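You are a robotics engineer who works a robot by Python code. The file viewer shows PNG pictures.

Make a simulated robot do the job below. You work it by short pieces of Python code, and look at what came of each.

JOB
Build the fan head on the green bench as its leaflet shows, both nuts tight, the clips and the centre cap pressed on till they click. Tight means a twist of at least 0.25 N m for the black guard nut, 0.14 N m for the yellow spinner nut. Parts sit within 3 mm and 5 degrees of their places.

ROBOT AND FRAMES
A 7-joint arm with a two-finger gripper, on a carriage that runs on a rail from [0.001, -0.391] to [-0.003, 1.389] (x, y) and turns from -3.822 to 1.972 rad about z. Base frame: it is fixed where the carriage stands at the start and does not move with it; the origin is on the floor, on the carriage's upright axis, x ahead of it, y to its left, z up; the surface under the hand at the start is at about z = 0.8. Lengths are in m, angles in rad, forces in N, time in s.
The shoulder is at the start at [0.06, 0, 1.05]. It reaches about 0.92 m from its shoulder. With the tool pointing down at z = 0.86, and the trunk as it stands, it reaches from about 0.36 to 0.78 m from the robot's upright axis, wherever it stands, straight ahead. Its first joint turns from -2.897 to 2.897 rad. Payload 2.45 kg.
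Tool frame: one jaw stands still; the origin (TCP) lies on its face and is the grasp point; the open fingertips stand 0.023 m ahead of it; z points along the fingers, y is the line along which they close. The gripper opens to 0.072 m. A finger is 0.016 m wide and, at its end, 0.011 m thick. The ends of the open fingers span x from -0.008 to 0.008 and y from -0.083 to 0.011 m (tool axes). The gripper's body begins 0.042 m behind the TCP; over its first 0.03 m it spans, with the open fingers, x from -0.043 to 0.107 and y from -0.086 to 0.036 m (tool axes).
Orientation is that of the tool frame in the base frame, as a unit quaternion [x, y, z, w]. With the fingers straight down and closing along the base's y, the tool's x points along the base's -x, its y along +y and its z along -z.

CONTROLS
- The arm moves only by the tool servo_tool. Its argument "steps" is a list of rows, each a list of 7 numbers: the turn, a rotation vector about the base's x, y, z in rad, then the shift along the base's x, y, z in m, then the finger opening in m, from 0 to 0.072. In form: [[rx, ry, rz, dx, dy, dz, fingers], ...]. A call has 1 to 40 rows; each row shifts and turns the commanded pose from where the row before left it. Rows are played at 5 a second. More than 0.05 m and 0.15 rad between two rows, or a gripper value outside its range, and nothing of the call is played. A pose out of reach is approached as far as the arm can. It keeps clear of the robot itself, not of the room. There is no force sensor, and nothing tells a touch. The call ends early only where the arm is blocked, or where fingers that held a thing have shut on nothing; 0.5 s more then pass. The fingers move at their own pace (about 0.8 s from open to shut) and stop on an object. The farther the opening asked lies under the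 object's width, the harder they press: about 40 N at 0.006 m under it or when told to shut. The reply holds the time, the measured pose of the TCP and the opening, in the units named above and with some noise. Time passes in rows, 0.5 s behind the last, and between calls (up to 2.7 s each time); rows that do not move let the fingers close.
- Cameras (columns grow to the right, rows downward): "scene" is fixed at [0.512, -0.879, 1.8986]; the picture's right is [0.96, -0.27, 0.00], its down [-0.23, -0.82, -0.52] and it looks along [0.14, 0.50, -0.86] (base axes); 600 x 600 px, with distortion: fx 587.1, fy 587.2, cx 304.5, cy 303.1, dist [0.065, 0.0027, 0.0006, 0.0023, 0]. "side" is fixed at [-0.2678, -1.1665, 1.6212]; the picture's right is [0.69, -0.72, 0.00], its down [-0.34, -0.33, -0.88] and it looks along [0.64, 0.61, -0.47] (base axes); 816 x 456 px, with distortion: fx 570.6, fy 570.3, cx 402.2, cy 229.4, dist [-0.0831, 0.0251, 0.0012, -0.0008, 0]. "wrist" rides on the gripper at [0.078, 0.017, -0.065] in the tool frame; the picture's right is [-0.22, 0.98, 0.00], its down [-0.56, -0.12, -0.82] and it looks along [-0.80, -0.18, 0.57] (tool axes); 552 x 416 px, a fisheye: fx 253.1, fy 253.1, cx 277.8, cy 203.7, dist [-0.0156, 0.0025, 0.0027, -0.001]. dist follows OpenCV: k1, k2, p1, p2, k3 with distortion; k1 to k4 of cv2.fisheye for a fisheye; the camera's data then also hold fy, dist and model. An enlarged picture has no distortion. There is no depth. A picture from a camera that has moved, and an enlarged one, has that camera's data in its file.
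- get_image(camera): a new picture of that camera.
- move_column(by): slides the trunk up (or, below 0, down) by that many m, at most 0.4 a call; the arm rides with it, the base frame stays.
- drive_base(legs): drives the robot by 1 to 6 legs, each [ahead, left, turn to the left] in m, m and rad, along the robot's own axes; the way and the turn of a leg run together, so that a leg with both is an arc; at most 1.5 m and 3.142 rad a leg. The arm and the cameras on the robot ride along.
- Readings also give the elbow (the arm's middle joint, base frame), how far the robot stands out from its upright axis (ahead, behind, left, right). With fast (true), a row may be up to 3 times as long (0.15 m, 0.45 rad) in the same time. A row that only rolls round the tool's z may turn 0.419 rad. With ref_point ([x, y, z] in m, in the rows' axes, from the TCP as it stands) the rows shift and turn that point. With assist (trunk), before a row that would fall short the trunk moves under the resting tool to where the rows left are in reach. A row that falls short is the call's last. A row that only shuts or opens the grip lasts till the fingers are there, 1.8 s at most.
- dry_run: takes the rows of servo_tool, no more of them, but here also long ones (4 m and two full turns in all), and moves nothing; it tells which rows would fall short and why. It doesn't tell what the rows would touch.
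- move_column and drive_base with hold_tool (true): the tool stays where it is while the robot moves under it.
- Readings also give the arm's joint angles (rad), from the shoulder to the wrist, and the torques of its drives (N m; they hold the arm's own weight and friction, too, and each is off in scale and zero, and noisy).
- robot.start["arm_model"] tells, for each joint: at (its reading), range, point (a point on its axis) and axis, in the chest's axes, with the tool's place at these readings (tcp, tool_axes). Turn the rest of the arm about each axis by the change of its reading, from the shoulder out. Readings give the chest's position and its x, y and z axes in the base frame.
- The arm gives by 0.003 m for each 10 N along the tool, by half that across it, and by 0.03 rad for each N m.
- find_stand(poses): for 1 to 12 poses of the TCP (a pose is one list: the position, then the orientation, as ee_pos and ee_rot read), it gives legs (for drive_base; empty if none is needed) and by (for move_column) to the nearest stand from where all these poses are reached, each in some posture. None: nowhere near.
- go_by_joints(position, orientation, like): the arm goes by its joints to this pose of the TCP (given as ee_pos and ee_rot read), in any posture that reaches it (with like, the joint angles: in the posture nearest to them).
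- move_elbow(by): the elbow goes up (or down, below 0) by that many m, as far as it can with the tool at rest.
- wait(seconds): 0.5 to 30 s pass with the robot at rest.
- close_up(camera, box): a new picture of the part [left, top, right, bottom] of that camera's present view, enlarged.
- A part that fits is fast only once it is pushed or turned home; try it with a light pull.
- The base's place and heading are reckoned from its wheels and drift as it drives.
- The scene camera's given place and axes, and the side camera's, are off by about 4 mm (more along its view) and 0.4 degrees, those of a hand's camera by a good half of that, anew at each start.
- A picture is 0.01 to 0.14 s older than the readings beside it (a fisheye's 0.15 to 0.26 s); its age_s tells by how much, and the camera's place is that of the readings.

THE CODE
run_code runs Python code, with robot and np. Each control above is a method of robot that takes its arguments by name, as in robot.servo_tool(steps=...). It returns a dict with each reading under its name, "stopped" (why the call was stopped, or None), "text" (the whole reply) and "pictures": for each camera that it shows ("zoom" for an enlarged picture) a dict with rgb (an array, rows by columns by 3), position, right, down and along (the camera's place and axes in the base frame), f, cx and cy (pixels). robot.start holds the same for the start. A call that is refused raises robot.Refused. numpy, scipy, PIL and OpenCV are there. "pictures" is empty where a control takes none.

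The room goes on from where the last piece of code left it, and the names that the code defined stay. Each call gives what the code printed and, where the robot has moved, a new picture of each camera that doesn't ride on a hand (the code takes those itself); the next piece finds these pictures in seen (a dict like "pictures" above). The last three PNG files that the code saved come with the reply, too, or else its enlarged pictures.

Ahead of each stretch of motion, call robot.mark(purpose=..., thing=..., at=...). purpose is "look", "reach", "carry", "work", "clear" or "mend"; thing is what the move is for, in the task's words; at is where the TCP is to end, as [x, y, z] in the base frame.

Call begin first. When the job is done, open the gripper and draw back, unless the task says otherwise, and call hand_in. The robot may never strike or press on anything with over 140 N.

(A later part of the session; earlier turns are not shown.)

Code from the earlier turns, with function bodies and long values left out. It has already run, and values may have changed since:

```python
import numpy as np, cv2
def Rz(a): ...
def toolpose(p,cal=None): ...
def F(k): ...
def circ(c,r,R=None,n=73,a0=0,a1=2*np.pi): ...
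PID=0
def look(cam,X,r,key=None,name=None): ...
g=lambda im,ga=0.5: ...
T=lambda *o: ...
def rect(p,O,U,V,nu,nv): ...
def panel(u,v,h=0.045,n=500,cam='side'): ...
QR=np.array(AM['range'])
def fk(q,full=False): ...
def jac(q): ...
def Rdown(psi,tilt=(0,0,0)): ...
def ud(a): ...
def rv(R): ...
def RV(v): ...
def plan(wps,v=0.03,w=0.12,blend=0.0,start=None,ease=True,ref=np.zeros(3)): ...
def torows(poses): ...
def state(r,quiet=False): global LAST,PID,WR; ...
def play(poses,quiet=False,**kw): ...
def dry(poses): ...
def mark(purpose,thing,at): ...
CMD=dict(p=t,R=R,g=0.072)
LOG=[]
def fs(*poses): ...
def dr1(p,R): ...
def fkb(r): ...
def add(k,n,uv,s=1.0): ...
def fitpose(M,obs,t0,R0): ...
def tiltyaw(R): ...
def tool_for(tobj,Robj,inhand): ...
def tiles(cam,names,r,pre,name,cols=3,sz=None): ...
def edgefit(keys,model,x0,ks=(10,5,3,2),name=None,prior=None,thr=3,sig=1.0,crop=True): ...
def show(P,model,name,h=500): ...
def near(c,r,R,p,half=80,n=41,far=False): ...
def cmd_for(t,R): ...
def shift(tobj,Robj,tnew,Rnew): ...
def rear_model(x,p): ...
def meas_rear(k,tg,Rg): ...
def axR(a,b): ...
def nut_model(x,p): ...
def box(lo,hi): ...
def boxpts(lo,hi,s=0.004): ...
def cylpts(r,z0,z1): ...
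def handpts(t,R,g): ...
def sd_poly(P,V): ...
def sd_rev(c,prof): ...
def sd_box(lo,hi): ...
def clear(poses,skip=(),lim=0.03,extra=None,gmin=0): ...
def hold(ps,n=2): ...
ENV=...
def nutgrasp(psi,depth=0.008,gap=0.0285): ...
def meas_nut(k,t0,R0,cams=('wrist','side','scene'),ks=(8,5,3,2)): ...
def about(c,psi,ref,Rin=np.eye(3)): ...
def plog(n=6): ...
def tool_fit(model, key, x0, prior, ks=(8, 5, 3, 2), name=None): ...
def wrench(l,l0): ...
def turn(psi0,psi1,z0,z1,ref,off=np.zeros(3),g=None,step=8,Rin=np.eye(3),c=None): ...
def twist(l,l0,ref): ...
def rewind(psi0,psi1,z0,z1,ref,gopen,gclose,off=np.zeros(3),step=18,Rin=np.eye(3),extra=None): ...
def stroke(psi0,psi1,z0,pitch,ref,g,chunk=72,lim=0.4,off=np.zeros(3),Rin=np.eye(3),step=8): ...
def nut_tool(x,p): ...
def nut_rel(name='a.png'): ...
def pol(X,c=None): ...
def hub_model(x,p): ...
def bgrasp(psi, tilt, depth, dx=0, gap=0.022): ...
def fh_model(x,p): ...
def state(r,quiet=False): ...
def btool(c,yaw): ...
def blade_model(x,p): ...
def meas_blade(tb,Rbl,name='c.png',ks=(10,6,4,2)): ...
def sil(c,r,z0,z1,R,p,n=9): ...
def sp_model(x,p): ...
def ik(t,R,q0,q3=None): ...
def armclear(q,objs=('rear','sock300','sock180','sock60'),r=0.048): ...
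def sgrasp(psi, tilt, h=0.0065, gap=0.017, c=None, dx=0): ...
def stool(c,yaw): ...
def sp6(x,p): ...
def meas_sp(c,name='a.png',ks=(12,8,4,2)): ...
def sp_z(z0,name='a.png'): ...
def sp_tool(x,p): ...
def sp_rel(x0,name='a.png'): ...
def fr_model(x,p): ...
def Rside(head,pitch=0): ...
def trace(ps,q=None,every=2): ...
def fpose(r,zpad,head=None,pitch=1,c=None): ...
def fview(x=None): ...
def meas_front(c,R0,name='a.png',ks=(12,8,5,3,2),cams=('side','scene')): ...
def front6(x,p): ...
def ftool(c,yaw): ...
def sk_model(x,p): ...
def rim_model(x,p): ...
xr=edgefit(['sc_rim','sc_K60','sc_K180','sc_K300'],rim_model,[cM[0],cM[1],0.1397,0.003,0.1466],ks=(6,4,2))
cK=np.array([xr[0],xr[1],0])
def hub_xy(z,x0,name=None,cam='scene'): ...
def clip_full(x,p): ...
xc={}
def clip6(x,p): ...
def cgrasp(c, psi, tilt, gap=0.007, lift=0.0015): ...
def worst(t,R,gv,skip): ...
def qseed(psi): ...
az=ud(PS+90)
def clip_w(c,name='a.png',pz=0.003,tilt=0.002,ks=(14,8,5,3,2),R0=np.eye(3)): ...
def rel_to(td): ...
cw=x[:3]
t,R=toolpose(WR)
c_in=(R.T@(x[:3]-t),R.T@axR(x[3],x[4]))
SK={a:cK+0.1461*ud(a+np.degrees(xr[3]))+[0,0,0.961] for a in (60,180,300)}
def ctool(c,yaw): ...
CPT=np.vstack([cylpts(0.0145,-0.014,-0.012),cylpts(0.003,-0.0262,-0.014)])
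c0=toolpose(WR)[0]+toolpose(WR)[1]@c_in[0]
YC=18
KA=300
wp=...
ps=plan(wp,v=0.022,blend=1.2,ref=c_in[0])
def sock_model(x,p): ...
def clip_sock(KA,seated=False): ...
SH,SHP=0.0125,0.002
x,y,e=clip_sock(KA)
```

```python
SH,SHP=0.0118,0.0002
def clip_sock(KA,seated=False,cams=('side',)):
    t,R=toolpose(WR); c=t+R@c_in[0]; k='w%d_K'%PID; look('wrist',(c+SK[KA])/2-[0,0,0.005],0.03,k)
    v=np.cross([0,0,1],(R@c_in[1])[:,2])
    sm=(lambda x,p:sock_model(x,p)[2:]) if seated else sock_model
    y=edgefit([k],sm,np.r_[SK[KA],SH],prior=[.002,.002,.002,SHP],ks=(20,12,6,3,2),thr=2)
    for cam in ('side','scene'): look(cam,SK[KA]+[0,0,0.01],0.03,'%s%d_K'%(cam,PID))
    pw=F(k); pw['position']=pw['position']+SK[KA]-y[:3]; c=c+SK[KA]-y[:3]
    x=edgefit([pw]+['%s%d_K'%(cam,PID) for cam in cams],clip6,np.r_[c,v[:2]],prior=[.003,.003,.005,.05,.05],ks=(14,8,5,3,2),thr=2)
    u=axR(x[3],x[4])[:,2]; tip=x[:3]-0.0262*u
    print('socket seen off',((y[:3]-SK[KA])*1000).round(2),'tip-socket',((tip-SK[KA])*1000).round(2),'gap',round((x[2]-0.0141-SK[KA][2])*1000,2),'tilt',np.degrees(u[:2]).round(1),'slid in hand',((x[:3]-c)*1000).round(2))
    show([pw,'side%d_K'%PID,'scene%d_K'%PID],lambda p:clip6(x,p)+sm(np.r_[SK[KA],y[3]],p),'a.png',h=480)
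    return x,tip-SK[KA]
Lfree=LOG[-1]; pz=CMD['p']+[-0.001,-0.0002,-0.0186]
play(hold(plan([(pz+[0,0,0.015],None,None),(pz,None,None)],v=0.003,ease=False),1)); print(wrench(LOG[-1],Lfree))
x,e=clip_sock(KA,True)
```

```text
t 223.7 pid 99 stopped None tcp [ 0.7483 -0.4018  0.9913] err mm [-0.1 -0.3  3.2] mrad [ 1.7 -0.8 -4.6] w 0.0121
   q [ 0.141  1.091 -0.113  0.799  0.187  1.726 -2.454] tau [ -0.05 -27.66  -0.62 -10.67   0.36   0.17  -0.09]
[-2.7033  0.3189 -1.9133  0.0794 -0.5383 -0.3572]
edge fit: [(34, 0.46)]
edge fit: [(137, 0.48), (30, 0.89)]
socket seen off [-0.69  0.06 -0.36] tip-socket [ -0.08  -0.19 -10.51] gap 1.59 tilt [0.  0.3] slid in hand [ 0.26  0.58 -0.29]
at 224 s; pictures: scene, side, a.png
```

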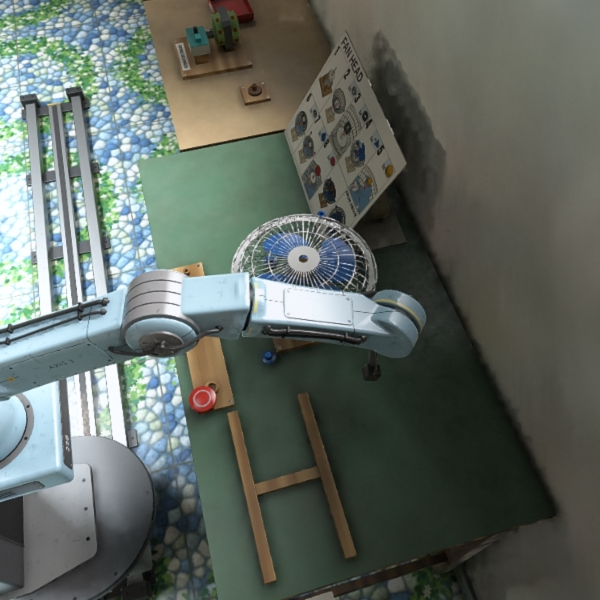

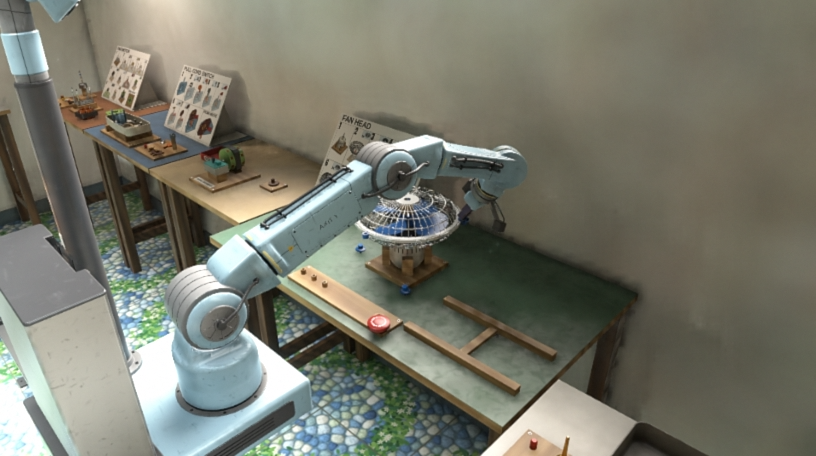

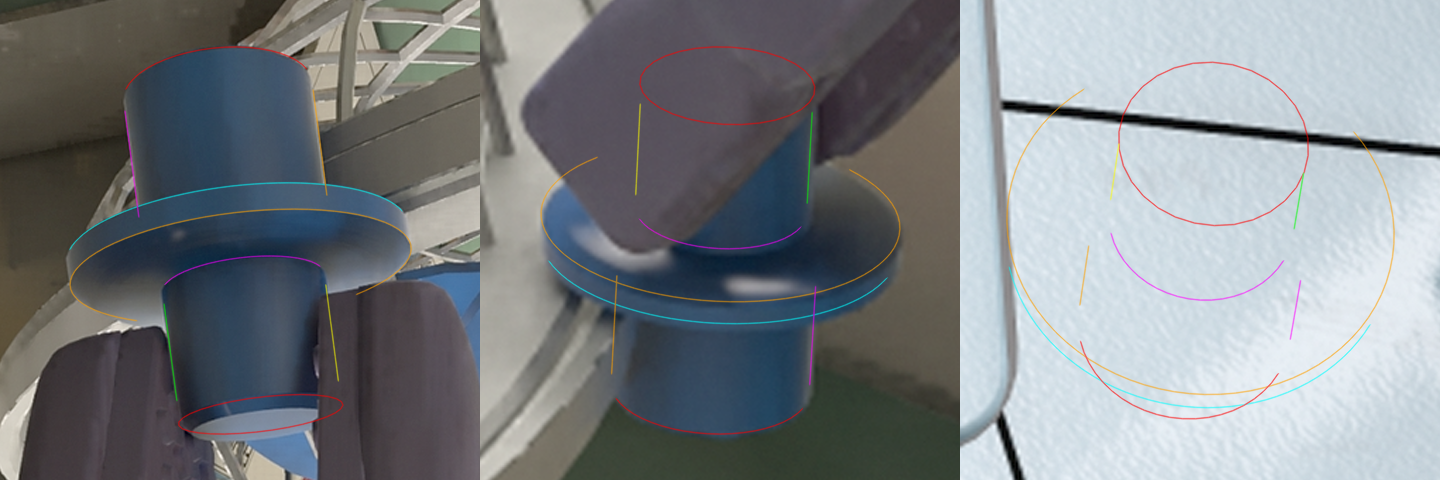

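```python
import inspect
x,d=clip_sock(KA,True); print(x,d); print(wrench(LOG[-1],Lfree))
```

```text
edge fit: [(34, 0.52)]
edge fit: [(137, 0.44), (30, 0.69)]
socket seen off [-0.68  0.08 -0.37] tip-socket [ -0.19  -0.79 -10.25] gap 1.85 tilt [0.  0.3] slid in hand [ 0.16 -0.01 -0.05]
[ 0.7552 -0.3908  0.9771 -0.0049  0.0007] [-0.0002 -0.0008 -0.0103]
[-2.7033  0.3189 -1.9133  0.0794 -0.5383 -0.3572]
at 224 s; pictures: a.png
```

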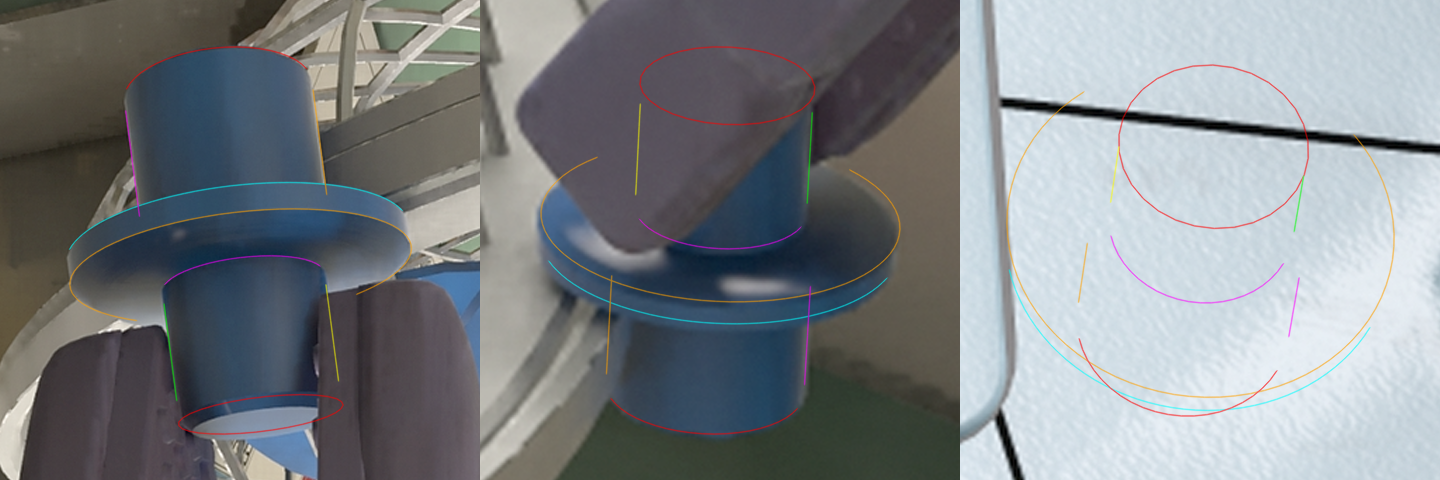

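```python
mark('work','clip',toolpose(WR)[0]-[0,0,0.002])
play(hold(plan([(pz-[0,0,0.006],None,None)],v=0.002),2))
print(wrench(LOG[-1],Lfree)); x,d=clip_sock(KA,True)
```

```text
t 225.4 pid 100 stopped None tcp [ 0.7484 -0.402   0.99  ] err mm [ 0.  -0.6  8. ] mrad [ 2.4 -6.2 -3.4] w 0.0121
   q [ 0.143  1.093 -0.11   0.801  0.192  1.719 -2.456] tau [ -1.52 -21.5   -0.93  -7.29  -0.32  -0.07  -0.06]
[ -7.789    2.8858 -11.1346   0.0405  -1.0311  -0.7546]
edge fit: [(32, 0.6)]
edge fit: [(142, 0.51), (112, 0.61)]
socket seen off [-0.65 -0.39  0.13] tip-socket [  0.07  -0.15 -12.09] gap 0.01 tilt [-0.4  0.2] slid in hand [ 0.08  0.31 -0.2 ]
at 225 s; pictures: scene, side, a.png
```

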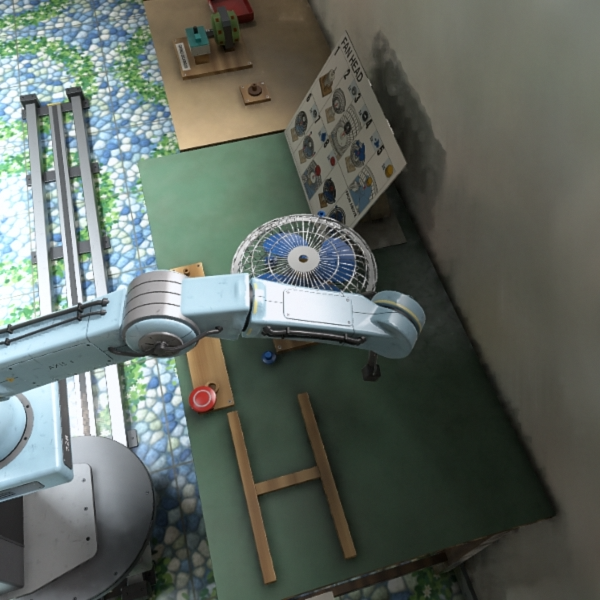

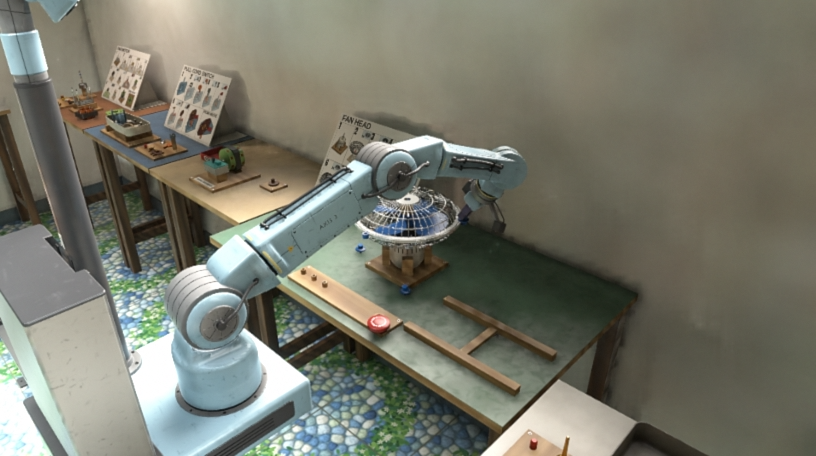

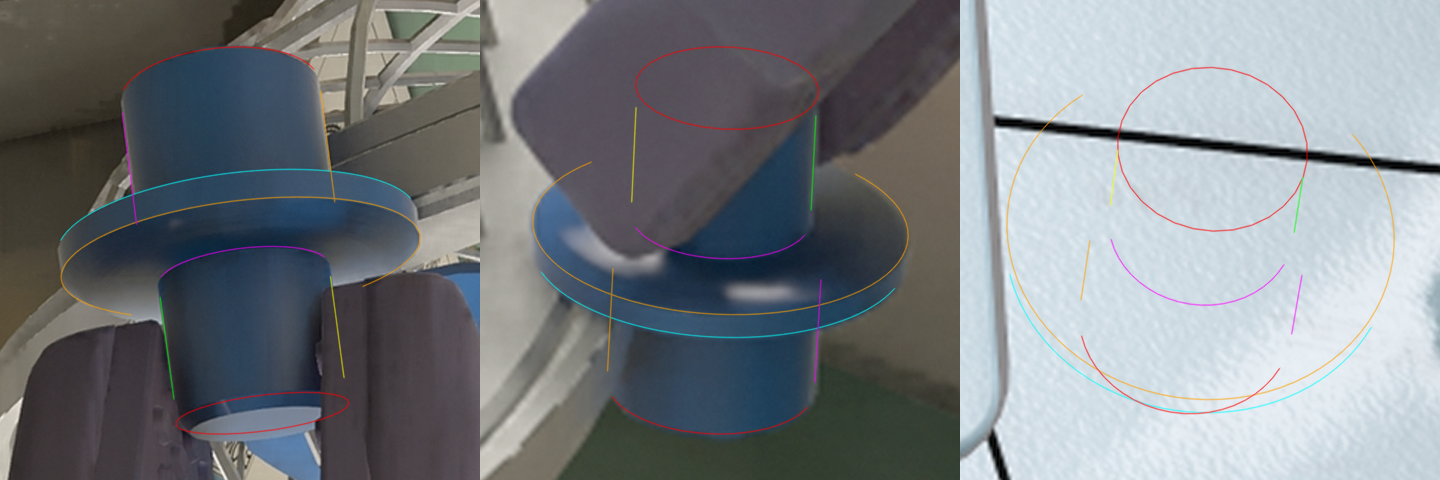

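```python
mark('work','clip',toolpose(WR)[0])
play(hold(plan([(pz+[0,0,0.003],None,None)],v=0.003),2))
print(wrench(LOG[-1],Lfree)); x,d=clip_sock(KA,True)
```

```text
t 227.1 pid 101 stopped None tcp [ 0.7482 -0.4024  0.9945] err mm [-0.2 -0.9  3.4] mrad [ 0.7 -1.5 -4.3] w 0.0121
   q [ 0.143  1.089 -0.11   0.794  0.18   1.733 -2.452] tau [ -0.08 -27.85  -0.67 -11.44   0.43   0.25  -0.05]
[ 3.9501 -0.893  -0.6814  0.201   0.4833  0.3234]
edge fit: [(37, 0.5)]
edge fit: [(134, 0.33), (36, 1.09)]
socket seen off [-0.97 -0.86 -0.35] tip-socket [ 0.06 -0.63 -6.88] gap 5.22 tilt [-0.1 -0. ] slid in hand [ 0.14 -0.31  0.12]
at 227 s; pictures: scene, side, a.png
```

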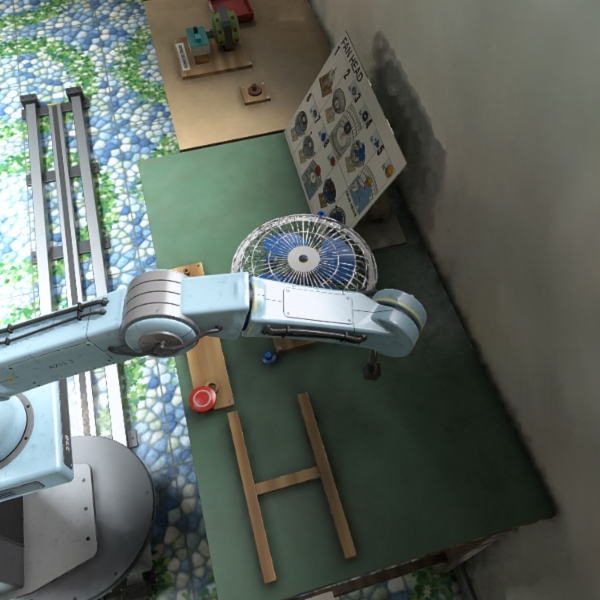

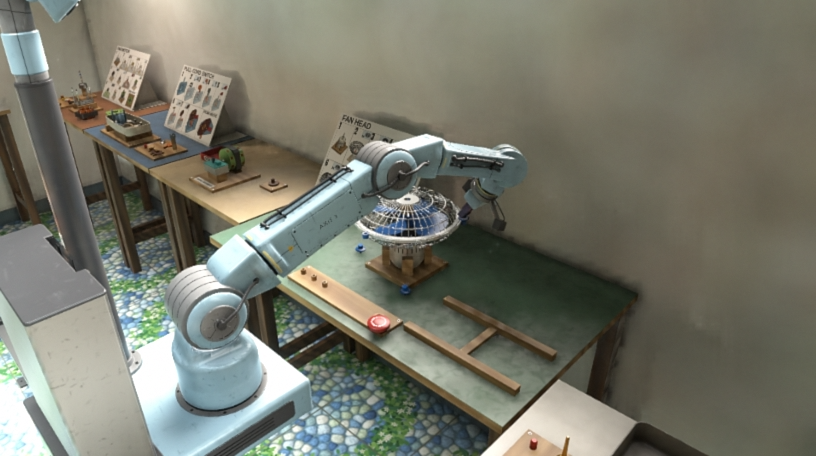

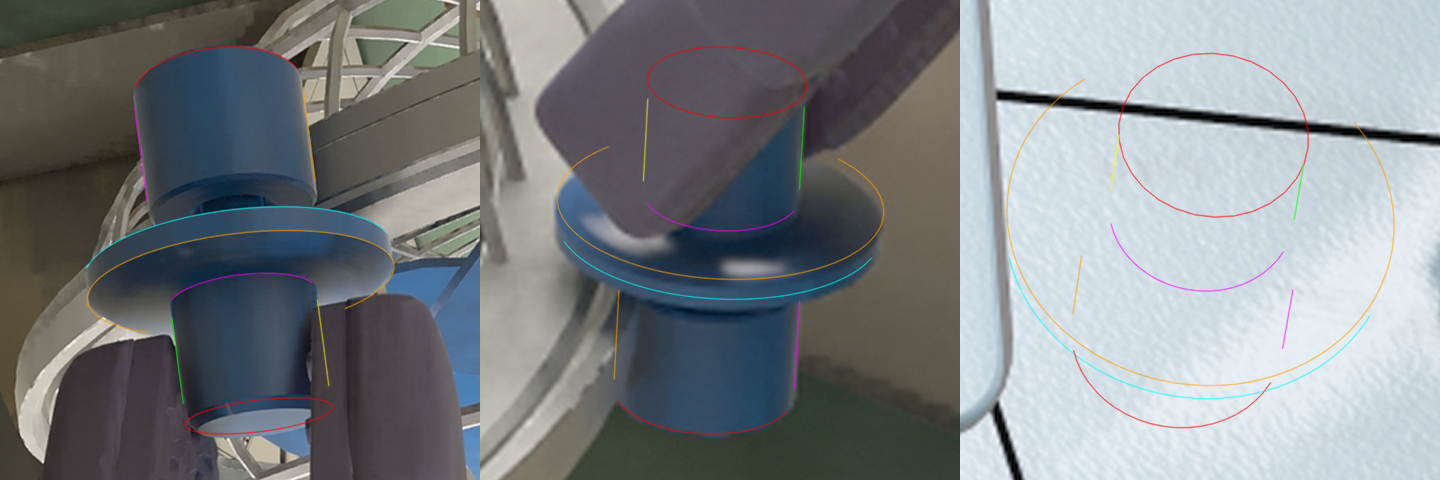

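```python
h0=hub_xy(0.9572+0.0456,cK[:2]); print(h0)
mark('work','clip',toolpose(WR)[0]-[0,0,0.005])
ps=plan([(pz+[0,0,0.0115],None,None)],v=0.005)
ps+=plan([(pz+[0,0,0.0],None,None)],v=0.004,start=ps[-1],ease=False)
ps+=plan([(pz-[0,0,0.0105],None,None)],v=0.0025,start=ps[-1],ease=False)
play(hold(ps,2))
print(wrench(LOG[-1],Lfree)); print(hub_xy(0.9572+0.0456,cK[:2])-h0); x,d=clip_sock(KA,True)
```

```text
edge fit: [(90, 0.38)]
[ 0.6812 -0.2651]
t 230.0 pid 102 stopped None tcp [ 0.7486 -0.4022  0.9895] err mm [ 0.2 -0.8 11.9] mrad [10.8 -6.4 -1.6] w 0.0121
   q [ 0.133  1.1   -0.143  0.794  0.218  1.737 -2.475] tau [  0.73 -15.26  -2.41  -4.56  -1.31  -1.09  -0.08]
[ -9.2504   0.1534 -20.7903   0.284   -1.53    -1.102 ]
edge fit: [(89, 0.48)]
[ 0. -0.]
edge fit: [(31, 0.59)]
edge fit: [(138, 0.49), (117, 0.76)]
socket seen off [-0.4  -0.09 -0.49] tip-socket [ -0.02  -0.16 -12.11] gap -0.01 tilt [-0.2  0.1] slid in hand [ 0.12  0.67 -0.37]
at 230 s; pictures: scene, side, a.png
```

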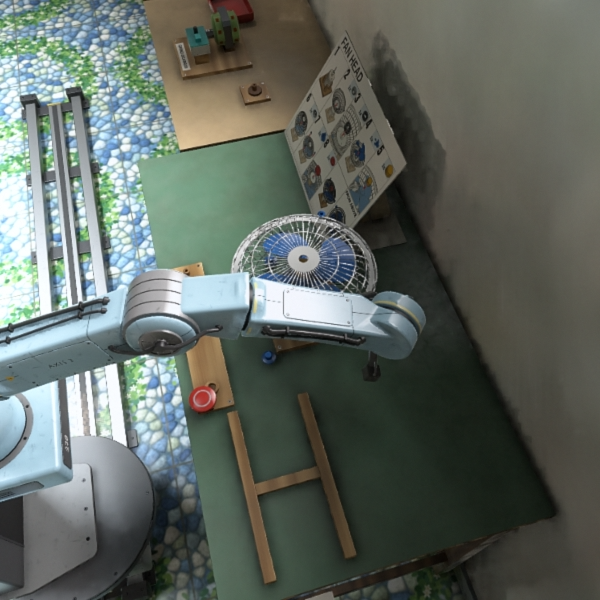

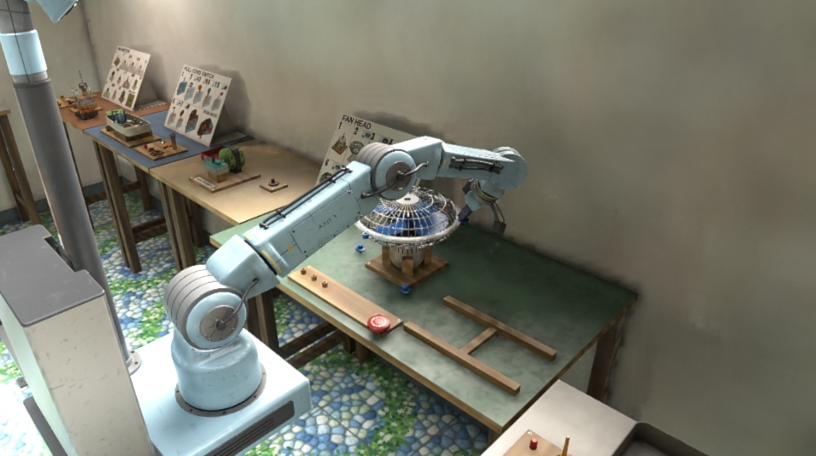

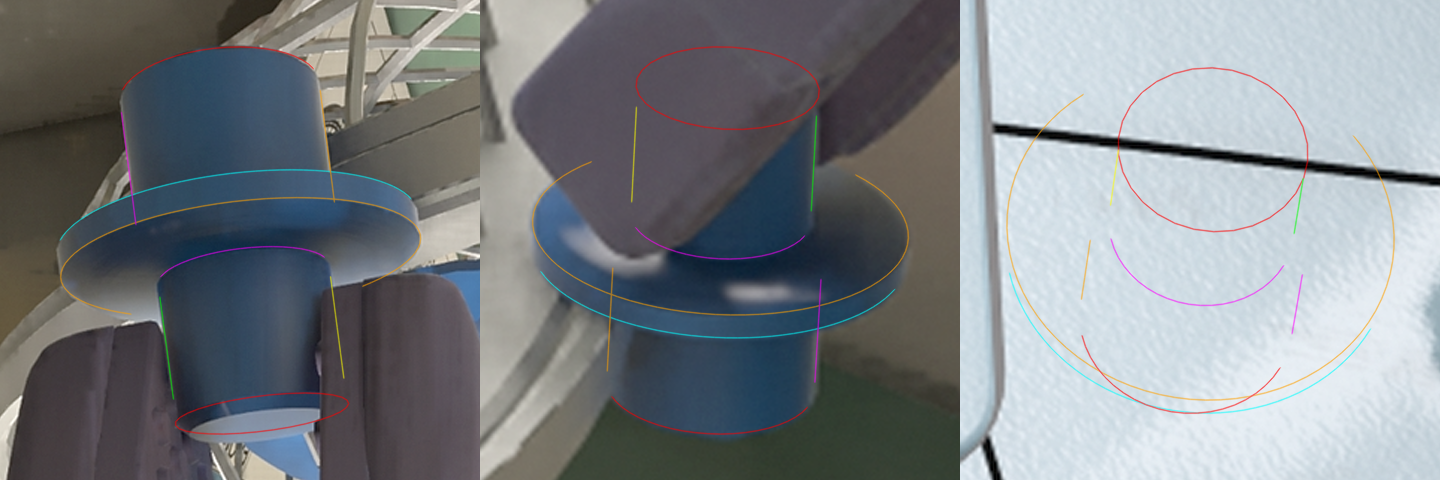

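```python
mark('work','clip',toolpose(WR)[0])
play(hold(plan([(pz-[0,0,0.0007],None,None)],v=0.003),2))
print(wrench(LOG[-1],Lfree)); x,d=clip_sock(KA,True)
```

```text
t 231.7 pid 103 stopped None tcp [ 0.7481 -0.402   0.9901] err mm [-0.3 -0.6  2.7] mrad [ 0.7  0.8 -3.4] w 0.0121
   q [ 0.131  1.094 -0.143  0.799  0.209  1.737 -2.47 ] tau [ -0.18 -28.11  -1.11 -11.95   0.44   0.21  -0.04]
[ 7.3223 -1.5889  0.0686  0.19    0.9392  0.6362]
edge fit: [(33, 0.59)]
edge fit: [(143, 0.5), (113, 0.53)]
socket seen off [-0.91 -0.42  0.12] tip-socket [ -0.02  -0.25 -12.12] gap -0.02 tilt [0.  0.6] slid in hand [ 0.34  0.4  -0.26]
at 232 s; pictures: scene, side, a.png
```

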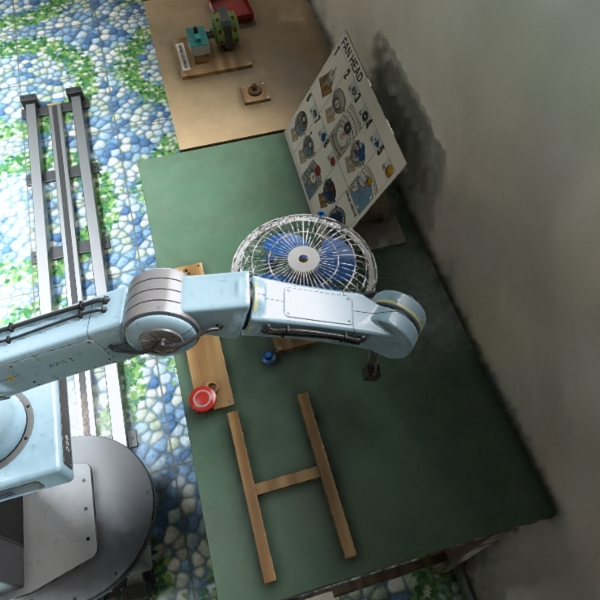

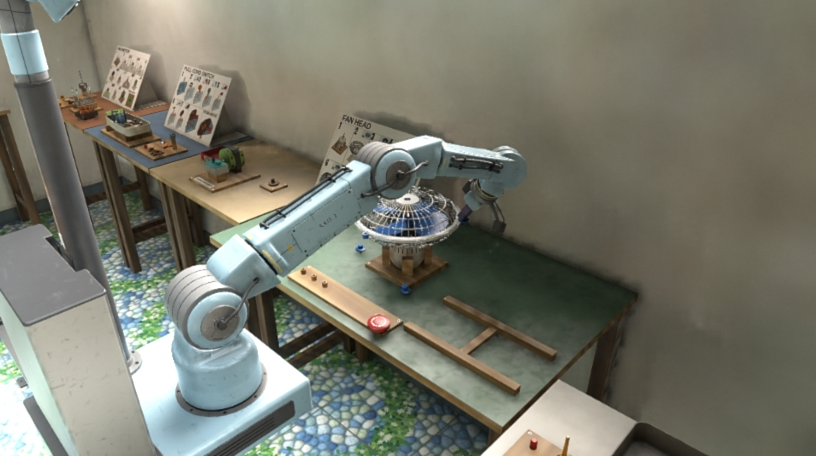

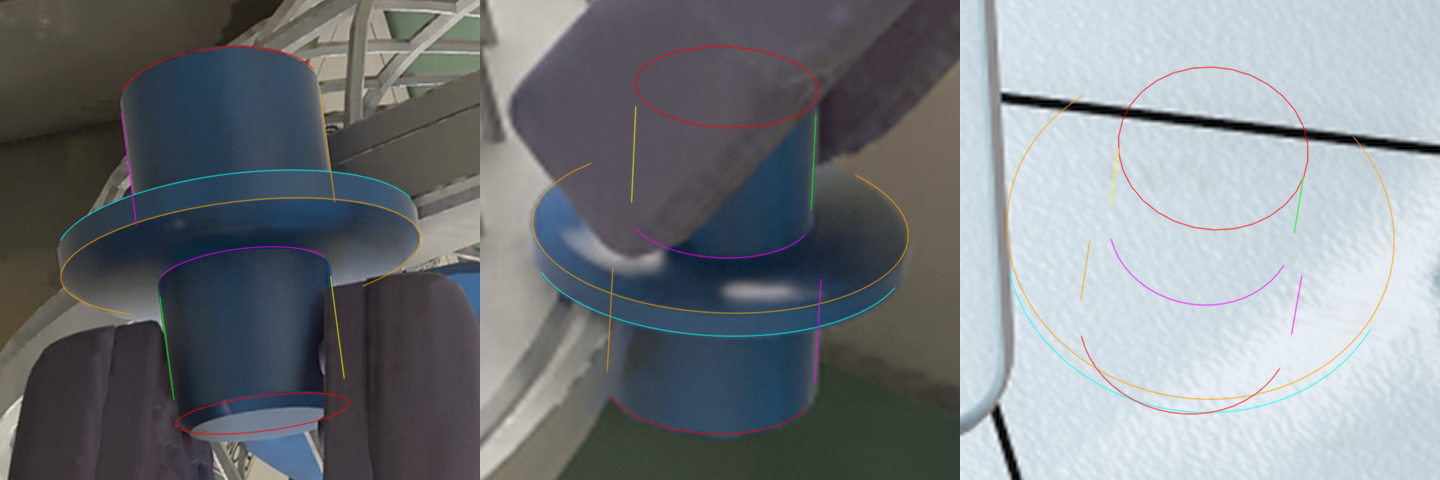

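```python
play(hold([(pz+[0,0,0.0008],CMD['R'],CMD['g'])],2))
print(wrench(LOG[-1],Lfree)); x,d=clip_sock(KA,True)
```

```text
t 232.4 pid 104 stopped None tcp [ 0.7479 -0.4019  0.9898] err mm [-0.5 -0.4  1. ] mrad [-0.8  1.  -3.5] w 0.0121
   q [ 0.129  1.093 -0.145  0.803  0.209  1.735 -2.47 ] tau [ -0.79 -30.33  -0.81 -12.93   0.74   0.46  -0.03]
[ 7.3461 -0.7775  3.3541  0.0556  0.9768  0.6455]
edge fit: [(35, 0.51)]
edge fit: [(140, 0.53), (114, 0.74)]
socket seen off [-1.12 -0.29 -0.19] tip-socket [  0.01  -0.19 -12.09] gap 0.01 tilt [0.  0.5] slid in hand [ 0.34  0.42 -0.27]
at 232 s; pictures: scene, side, a.png
```

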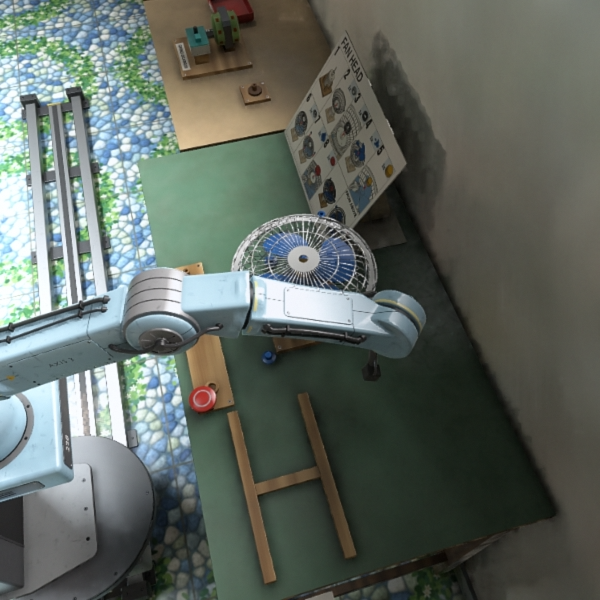

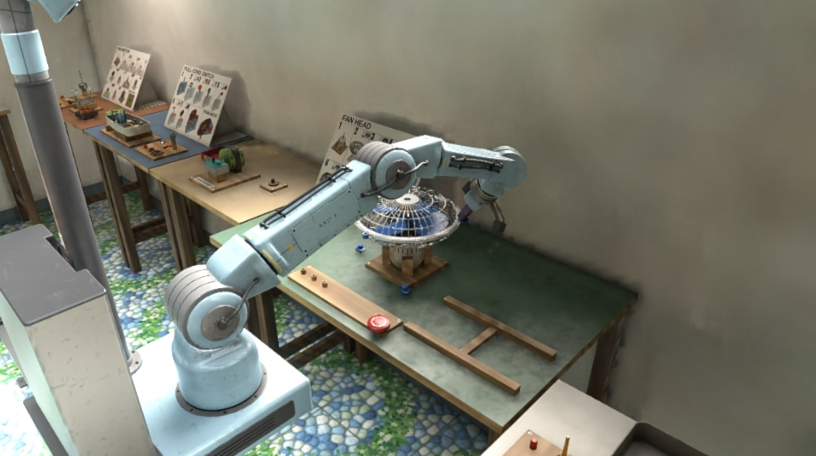

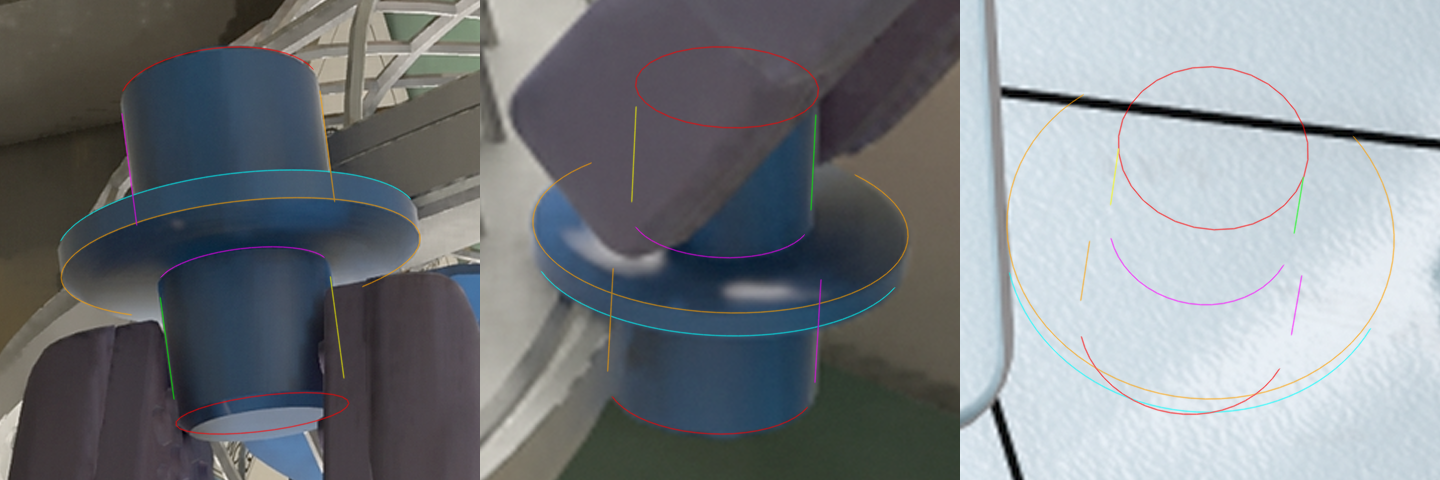

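```python
print(list(ENV.keys()), xc)
import itertools
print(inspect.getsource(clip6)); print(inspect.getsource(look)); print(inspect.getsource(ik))
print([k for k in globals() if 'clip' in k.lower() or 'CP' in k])
for PS,TL in ((150,30),(160,30),(155,33),(165,30)):
    tc,Rc=cgrasp(xc['C2'],PS,TL,0.012); az=ud(PS+90)
    print(PS,TL); 
    P=[(*cmd_for(tc+az*s+[0,0,h],Rc),0.024) for s,h in ((0,0),(0.024,0.006),(0.05,0.03),(0.06,0.08),(0.06,0.13),(0.06,0.16))]
    clear(P); trace(P[::-1],every=5)
```

```text
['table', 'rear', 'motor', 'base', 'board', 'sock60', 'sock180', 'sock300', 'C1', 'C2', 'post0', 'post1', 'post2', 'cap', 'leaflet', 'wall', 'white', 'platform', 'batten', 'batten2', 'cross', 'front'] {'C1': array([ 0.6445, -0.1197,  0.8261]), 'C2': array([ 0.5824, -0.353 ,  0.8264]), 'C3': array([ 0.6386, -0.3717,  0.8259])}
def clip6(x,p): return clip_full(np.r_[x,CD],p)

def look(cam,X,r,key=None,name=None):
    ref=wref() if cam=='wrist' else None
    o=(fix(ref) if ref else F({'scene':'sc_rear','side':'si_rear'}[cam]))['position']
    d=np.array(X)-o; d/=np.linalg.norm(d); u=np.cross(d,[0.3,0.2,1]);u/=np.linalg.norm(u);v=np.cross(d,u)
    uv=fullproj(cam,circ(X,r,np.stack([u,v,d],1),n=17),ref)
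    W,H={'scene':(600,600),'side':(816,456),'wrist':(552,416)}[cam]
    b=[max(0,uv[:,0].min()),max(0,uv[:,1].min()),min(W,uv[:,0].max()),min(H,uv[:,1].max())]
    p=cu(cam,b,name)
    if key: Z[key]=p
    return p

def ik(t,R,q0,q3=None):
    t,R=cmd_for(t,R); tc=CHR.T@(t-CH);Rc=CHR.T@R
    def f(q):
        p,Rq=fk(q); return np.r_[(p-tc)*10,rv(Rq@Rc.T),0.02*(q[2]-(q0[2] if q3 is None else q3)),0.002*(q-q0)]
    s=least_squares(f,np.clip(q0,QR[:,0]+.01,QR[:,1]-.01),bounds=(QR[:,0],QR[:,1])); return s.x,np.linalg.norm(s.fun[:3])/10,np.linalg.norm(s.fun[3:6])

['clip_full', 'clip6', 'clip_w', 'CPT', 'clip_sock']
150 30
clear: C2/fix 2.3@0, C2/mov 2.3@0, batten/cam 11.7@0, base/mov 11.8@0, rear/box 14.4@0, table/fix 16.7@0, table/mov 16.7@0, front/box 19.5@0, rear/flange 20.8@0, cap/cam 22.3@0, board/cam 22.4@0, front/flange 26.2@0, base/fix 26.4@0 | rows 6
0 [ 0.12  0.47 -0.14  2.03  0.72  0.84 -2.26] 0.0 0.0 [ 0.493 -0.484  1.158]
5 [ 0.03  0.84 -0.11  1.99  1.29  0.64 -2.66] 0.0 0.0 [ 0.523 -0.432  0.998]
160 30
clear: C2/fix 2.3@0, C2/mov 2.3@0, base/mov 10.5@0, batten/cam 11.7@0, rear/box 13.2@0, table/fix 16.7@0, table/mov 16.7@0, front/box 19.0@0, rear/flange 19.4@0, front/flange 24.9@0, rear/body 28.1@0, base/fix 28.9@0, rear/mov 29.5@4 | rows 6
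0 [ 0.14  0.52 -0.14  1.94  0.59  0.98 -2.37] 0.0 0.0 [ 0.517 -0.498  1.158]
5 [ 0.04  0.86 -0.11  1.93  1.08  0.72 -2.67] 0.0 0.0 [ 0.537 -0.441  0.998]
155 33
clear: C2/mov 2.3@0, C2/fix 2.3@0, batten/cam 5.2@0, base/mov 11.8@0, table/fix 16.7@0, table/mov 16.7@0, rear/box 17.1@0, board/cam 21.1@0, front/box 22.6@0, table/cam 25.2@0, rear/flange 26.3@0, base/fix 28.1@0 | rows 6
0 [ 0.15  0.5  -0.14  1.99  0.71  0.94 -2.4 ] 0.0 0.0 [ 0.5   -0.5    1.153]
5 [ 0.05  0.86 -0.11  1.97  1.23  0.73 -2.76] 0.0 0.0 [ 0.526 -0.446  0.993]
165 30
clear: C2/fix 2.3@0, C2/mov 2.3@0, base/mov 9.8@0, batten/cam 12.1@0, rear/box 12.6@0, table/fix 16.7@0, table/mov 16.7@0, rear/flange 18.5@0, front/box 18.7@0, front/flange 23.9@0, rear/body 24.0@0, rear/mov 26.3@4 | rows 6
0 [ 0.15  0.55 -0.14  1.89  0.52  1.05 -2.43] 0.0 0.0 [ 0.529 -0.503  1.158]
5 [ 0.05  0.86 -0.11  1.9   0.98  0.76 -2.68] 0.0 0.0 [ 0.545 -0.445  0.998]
at 232 s; pictures: none, as the robot has not moved
```

```python
print(QR)
for PS in (110,120,130,140,150):
    c=SK[180]+[0,0,0.0141]
    tc,Rc=cgrasp(c,PS,30,0.007); to,_=cgrasp(c,PS,30,0.010)
    print(PS); P=[(*cmd_for(tc+[0,0,0.02],Rc),0.014),(*cmd_for(tc,Rc),0.014),(*cmd_for(to,Rc),0.021)]
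    clear(P); trace(P,every=5)
for PS in (10,20,30,40,50,60):
  for TL in (25,30):
    c=SK[60]+[0,0,0.0141]
    tc,Rc=cgrasp(c,PS,TL,0.007); to,_=cgrasp(c,PS,TL,0.010)
    print('K60',PS,TL); P=[(*cmd_for(tc+[0,0,0.02],Rc),0.014),(*cmd_for(tc,Rc),0.014),(*cmd_for(to,Rc),0.021)]
    clear(P); trace(P,q=np.array([0.3,0.9,0,1.2,0,1.2,0.3]),every=5)
```

```text
[[-2.8623  2.8623]
 [-1.4661  2.0595]
 [-2.5656  2.5656]
 [ 0.0349  2.5656]
 [-2.8623  2.8623]
 [-2.8623  2.8623]
 [-3.002   3.002 ]]
110
clear: front/mov 2.6@2, sock180/fix 3.6@1, sock180/mov 3.6@1, rear/mov 3.8@2, rear/fix 8.4@1, front/fix 10.9@1 | rows 3
0 [-0.36  0.37 -0.15  2.19  1.01  0.15 -1.16] 0.0 0.0 [ 0.442 -0.292  1.167]
2 [-0.35  0.41 -0.13  2.21  1.51  0.12 -1.65] 0.0 0.0 [ 0.441 -0.289  1.147]
120
clear: front/mov -0.4@2, sock180/fix 3.6@1, sock180/mov 3.6@1, rear/mov 3.6@1, rear/fix 9.1@1, front/fix 11.8@1 | rows 3
0 [-0.31  0.37 -0.14  2.18  1.12  0.27 -1.52] 0.0 0.0 [ 0.448 -0.308  1.167]
2 [-0.3   0.41 -0.13  2.21  1.39  0.24 -1.78] 0.0 0.0 [ 0.447 -0.305  1.147]
130
clear: front/mov -2.7@2, sock180/fix 3.6@1, sock180/mov 3.6@1, rear/mov 3.6@1, rear/fix 10.0@1, front/fix 12.9@1 | rows 3
0 [-0.27  0.38 -0.14  2.16  1.08  0.4  -1.73] 0.0 0.0 [ 0.457 -0.322  1.167]
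2 [-0.26  0.42 -0.13  2.19  1.25  0.37 -1.89] 0.0 0.0 [ 0.455 -0.32   1.147]
140
clear: front/mov -4.3@2, sock180/fix 3.6@1, sock180/mov 3.6@1, rear/mov 3.6@1, rear/fix 11.0@1, front/fix 14.2@1 | rows 3
0 [-0.23  0.4  -0.14  2.13  0.98  0.53 -1.88] 0.0 0.0 [ 0.468 -0.335  1.167]
2 [-0.22  0.43 -0.13  2.16  1.11  0.49 -2.  ] 0.0 0.0 [ 0.466 -0.333  1.147]
150
clear: front/mov -5.1@2, sock180/fix 3.6@1, sock180/mov 3.6@1, rear/mov 3.6@1, rear/fix 12.0@1, front/fix 15.5@1 | rows 3
0 [-0.2   0.42 -0.14  2.1   0.88  0.65 -2.02] 0.0 0.0 [ 0.481 -0.346  1.167]
2 [-0.19  0.45 -0.13  2.12  0.97  0.62 -2.1 ] 0.0 0.0 [ 0.478 -0.345  1.147]
K60 10 25
clear: front/mov -2.8@2, sock60/fix 3.6@1, sock60/mov 3.6@1, rear/mov 3.6@1, rear/fix 9.9@1, front/fix 12.5@1 | rows 3
0 [-0.45  1.31 -0.03  0.21 -1.02  1.92  1.18] 0.0085 0.154 [ 0.749 -0.058  1.174]
2 [-0.45  1.34 -0.04  0.21 -0.99  1.88  1.2 ] 0.0084 0.153 [ 0.752 -0.057  1.154]
K60 10 30
clear: front/mov -1.7@2, sock60/fix 3.6@1, sock60/mov 3.6@1, rear/mov 3.6@1, rear/fix 10.7@1, front/fix 13.6@1 | rows 3
0 [-0.47  1.32 -0.03  0.21 -1.11  1.93  1.18] 0.0093 0.168 [ 0.746 -0.042  1.167]
2 [-0.47  1.35 -0.04  0.21 -1.08  1.89  1.21] 0.0093 0.168 [ 0.749 -0.041  1.147]
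K60 20 25
clear: front/mov -4.3@2, sock60/fix 3.6@1, sock60/mov 3.6@1, rear/mov 3.6@2, rear/fix 11.0@1, front/fix 13.9@1 | rows 3
0 [-0.45  1.31 -0.02  0.21 -1.03  1.9   1.03] 0.0053 0.095 [ 0.735 -0.06   1.174]
2 [-0.45  1.34 -0.03  0.21 -1.    1.87  1.06] 0.0052 0.095 [ 0.737 -0.059  1.154]
K60 20 30
clear: front/mov -3.3@2, sock60/fix 3.6@1, sock60/mov 3.6@1, rear/mov 3.6@2, rear/fix 11.8@1, front/fix 15.0@1 | rows 3
0 [-0.47  1.32 -0.02  0.21 -1.12  1.91  1.04] 0.0054 0.098 [ 0.729 -0.045  1.167]
2 [-0.47  1.35 -0.03  0.21 -1.09  1.87  1.07] 0.0054 0.098 [ 0.732 -0.044  1.147]
K60 30 25
clear: front/mov -5.0@2, sock60/fix 3.6@1, sock60/mov 3.6@1, rear/mov 3.6@1, rear/fix 12.3@1, front/fix 15.6@1 | rows 3
0 [-0.45  1.31 -0.01  0.21 -1.03  1.88  0.88] 0.002 0.036 [ 0.721 -0.065  1.174]
2 [-0.45  1.34 -0.02  0.21 -1.01  1.85  0.91] 0.002 0.035 [ 0.724 -0.064  1.154]
K60 30 30
clear: front/mov -4.1@2, sock60/fix 3.6@1, sock60/mov 3.6@1, rear/mov 3.6@1, rear/fix 13.0@1, front/fix 16.4@1 | rows 3
0 [-0.47  1.32 -0.01  0.21 -1.12  1.89  0.9 ] 0.0015 0.027 [ 0.713 -0.051  1.167]
2 [-0.47  1.35 -0.02  0.21 -1.1   1.86  0.93] 0.0015 0.027 [ 0.716 -0.05   1.147]
K60 40 25
clear: front/mov -4.7@2, sock60/fix 3.6@1, sock60/mov 3.6@1, rear/mov 3.7@1, rear/fix 13.6@1, front/fix 17.3@1, front/body 24.7@1 | rows 3
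0 [-0.45  1.2  -0.01  0.46 -0.92  1.67  0.88] 0.0 0.0 [ 0.709 -0.072  1.174]
2 [-0.45  1.22 -0.01  0.46 -0.91  1.63  0.91] 0.0 0.0 [ 0.711 -0.07   1.154]
K60 40 30
clear: front/mov -4.0@2, sock60/fix 3.6@1, sock60/mov 3.6@1, rear/mov 3.7@1, rear/fix 13.9@1, front/fix 17.7@1, front/body 23.5@1 | rows 3
0 [-0.47  1.16 -0.01  0.55 -0.99  1.59  0.98] 0.0 0.0 [ 0.699 -0.06   1.167]
2 [-0.47  1.19 -0.01  0.55 -0.98  1.56  1.  ] 0.0 0.0 [ 0.701 -0.058  1.147]
K60 50 25
clear: front/mov -3.9@2, sock60/fix 3.6@1, sock60/mov 3.6@1, rear/mov 3.6@1, rear/fix 14.3@1, front/fix 18.3@1, front/body 22.2@1 | rows 3
0 [-0.45  1.1  -0.01  0.67 -0.83  1.44  0.85] 0.0 0.0 [ 0.698 -0.081  1.174]
2 [-0.45  1.12 -0.01  0.68 -0.82  1.4   0.88] 0.0 0.0 [ 0.7   -0.079  1.154]
K60 50 30
clear: front/mov -3.6@2, sock60/fix 3.6@1, sock60/mov 3.6@1, rear/mov 3.6@1, rear/fix 14.4@1, front/fix 18.4@1, front/body 19.1@1 | rows 3
0 [-0.47  1.07 -0.01  0.76 -0.9   1.35  0.96] 0.0 0.0 [ 0.686 -0.071  1.167]
2 [-0.47  1.1  -0.01  0.76 -0.9   1.32  0.99] 0.0 0.0 [ 0.688 -0.069  1.147]
K60 60 25
clear: front/mov -4.1@2, sock60/fix 3.6@1, sock60/mov 3.6@1, rear/mov 3.6@1, rear/fix 14.2@1, front/fix 18.2@1, front/body 20.9@1 | rows 3
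0 [-0.44  1.04 -0.01  0.81 -0.75  1.26  0.76] 0.0 0.0 [ 0.689 -0.092  1.174]
2 [-0.44  1.06 -0.01  0.81 -0.75  1.23  0.79] 0.0 0.0 [ 0.69  -0.09   1.154]
K60 60 30
clear: front/mov -4.1@2, sock60/fix 3.6@1, sock60/mov 3.6@1, rear/mov 3.6@1, rear/fix 14.2@1, front/body 17.7@1, front/fix 18.2@1 | rows 3
0 [-0.46  1.   -0.01  0.9  -0.83  1.17  0.89] 0.0 0.0 [ 0.675 -0.084  1.167]
2 [-0.46  1.03 -0.01  0.9  -0.83  1.13  0.92] 0.0 0.0 [ 0.676 -0.081  1.147]
at 232 s; pictures: none, as the robot has not moved
```

```python
for n in ('front','rear'): print(n,[c.cell_contents for c in ENV[n].__closure__])
PS,TL=155,30; az=ud(PS+90)
tc,Rc=cgrasp(xc['C2'],PS,TL,0.012); pre=tc+0.024*az+[0,0,0.006]
p0=CMD['p'].copy();R0=CMD['R'].copy(); pn=pz-[0,0,0.001]
rel=[(pn,R0,0.016),(pn+0.002*R0[:,1],R0,0.022),(pn+0.003*R0[:,1],R0,0.024)]
c1=lambda t,R:cmd_for(t,R)
wp=[(rel[-1][0]+0.018*ud(270)+[0,0,0.018],R0,0.024),
    (np.array([0.70,-0.455,1.01]),Rz(np.radians(-6))@R0,0.024),
    (*c1(tc+0.075*az+[0.03,0,0.11],Rz(np.radians(4))@Rc),0.024),
    (*c1(tc+0.052*az+[0,0,0.032],Rc),0.024),(*c1(pre,Rc),0.024)]
ps=plan(wp,v=0.03,blend=0.7,start=rel[-1])
clear(rel+ps,gmin=0.014); trace(ps); dry(rel+ps);
for p in ps: print(p[0])
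```

```text
front [[(-0.03, 1.0035), (-0.098, 0.997), (-0.12, 0.982), (-0.125, 0.973), (-0.128, 0.9615), (-0.136, 0.9615), (-0.136, 0.957), (0.136, 0.957), (0.136, 0.9615), (0.128, 0.9615), (0.125, 0.973), (0.12, 0.982), (0.098, 0.997), (0.03, 1.0035)], array([ 0.6813, -0.2643,  0.    ])]
rear [[(-0.05, 0.9135), (-0.105, 0.921), (-0.122, 0.936), (-0.125, 0.958), (-0.14, 0.962), (-0.14, 0.953), (-0.13, 0.953), (-0.124, 0.934), (-0.106, 0.918), (-0.05, 0.91), (0.05, 0.91), (0.106, 0.918), (0.124, 0.934), (0.13, 0.953), (0.14, 0.953), (0.14, 0.962), (0.125, 0.958), (0.122, 0.936), (0.105, 0.921), (0.05, 0.9135)], array([ 0.6813, -0.2643,  0.    ])]
clear: front/fix 1.5@2, sock300/fix 1.8@0, rear/fix 1.9@2, sock300/mov 2.4@0, rear/mov 9.8@0, C2/fix 10.7@16, C2/mov 10.7@16, front/mov 12.8@0, batten/cam 17.7@16, table/fix 22.7@16, table/mov 22.7@16, rear/box 26.0@16 | rows 17
0 [ 0.14  1.08 -0.14  0.81  0.19  1.75 -2.48] 0.0 0.0 [ 0.745 -0.514  1.142]
2 [ 0.19  0.98 -0.12  1.    0.23  1.66 -2.49] 0.0 0.0 [ 0.712 -0.546  1.156]
4 [ 0.21  0.83 -0.11  1.35  0.35  1.4  -2.45] 0.0 0.0 [ 0.652 -0.548  1.146]
6 [ 0.2   0.72 -0.1   1.65  0.5   1.12 -2.41] 0.0 0.0 [ 0.59  -0.528  1.126]
8 [ 0.19  0.65 -0.09  1.9   0.68  0.89 -2.43] 0.0 0.0 [ 0.534 -0.507  1.103]
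10 [ 0.17  0.73 -0.08  2.    0.93  0.74 -2.57] 0.0 0.0 [ 0.514 -0.49   1.049]
12 [ 0.12  0.81 -0.07  2.    1.11  0.68 -2.67] 0.0 0.0 [ 0.517 -0.465  1.01 ]
13 [ 0.11  0.82 -0.07  1.99  1.14  0.67 -2.67] 0.0 0.0 [ 0.52  -0.459  1.004]
every row is in reach
[ 0.7454 -0.4084  0.994 ]
[ 0.741  -0.4219  1.0045]
[ 0.719  -0.4401  1.0079]
[ 0.6952 -0.4529  1.0074]
[ 0.6689 -0.4475  0.9961]
[ 0.6425 -0.4412  0.9843]
[ 0.616  -0.4348  0.9725]
[ 0.5896 -0.4285  0.9607]
[ 0.5667 -0.4219  0.946 ]
[ 0.5586 -0.4146  0.9192]
[ 0.5515 -0.4071  0.8916]
[ 0.5496 -0.3959  0.8664]
[ 0.5555 -0.3831  0.8531]
[ 0.5585 -0.3767  0.8465]
at 232 s; pictures: scene, side
```

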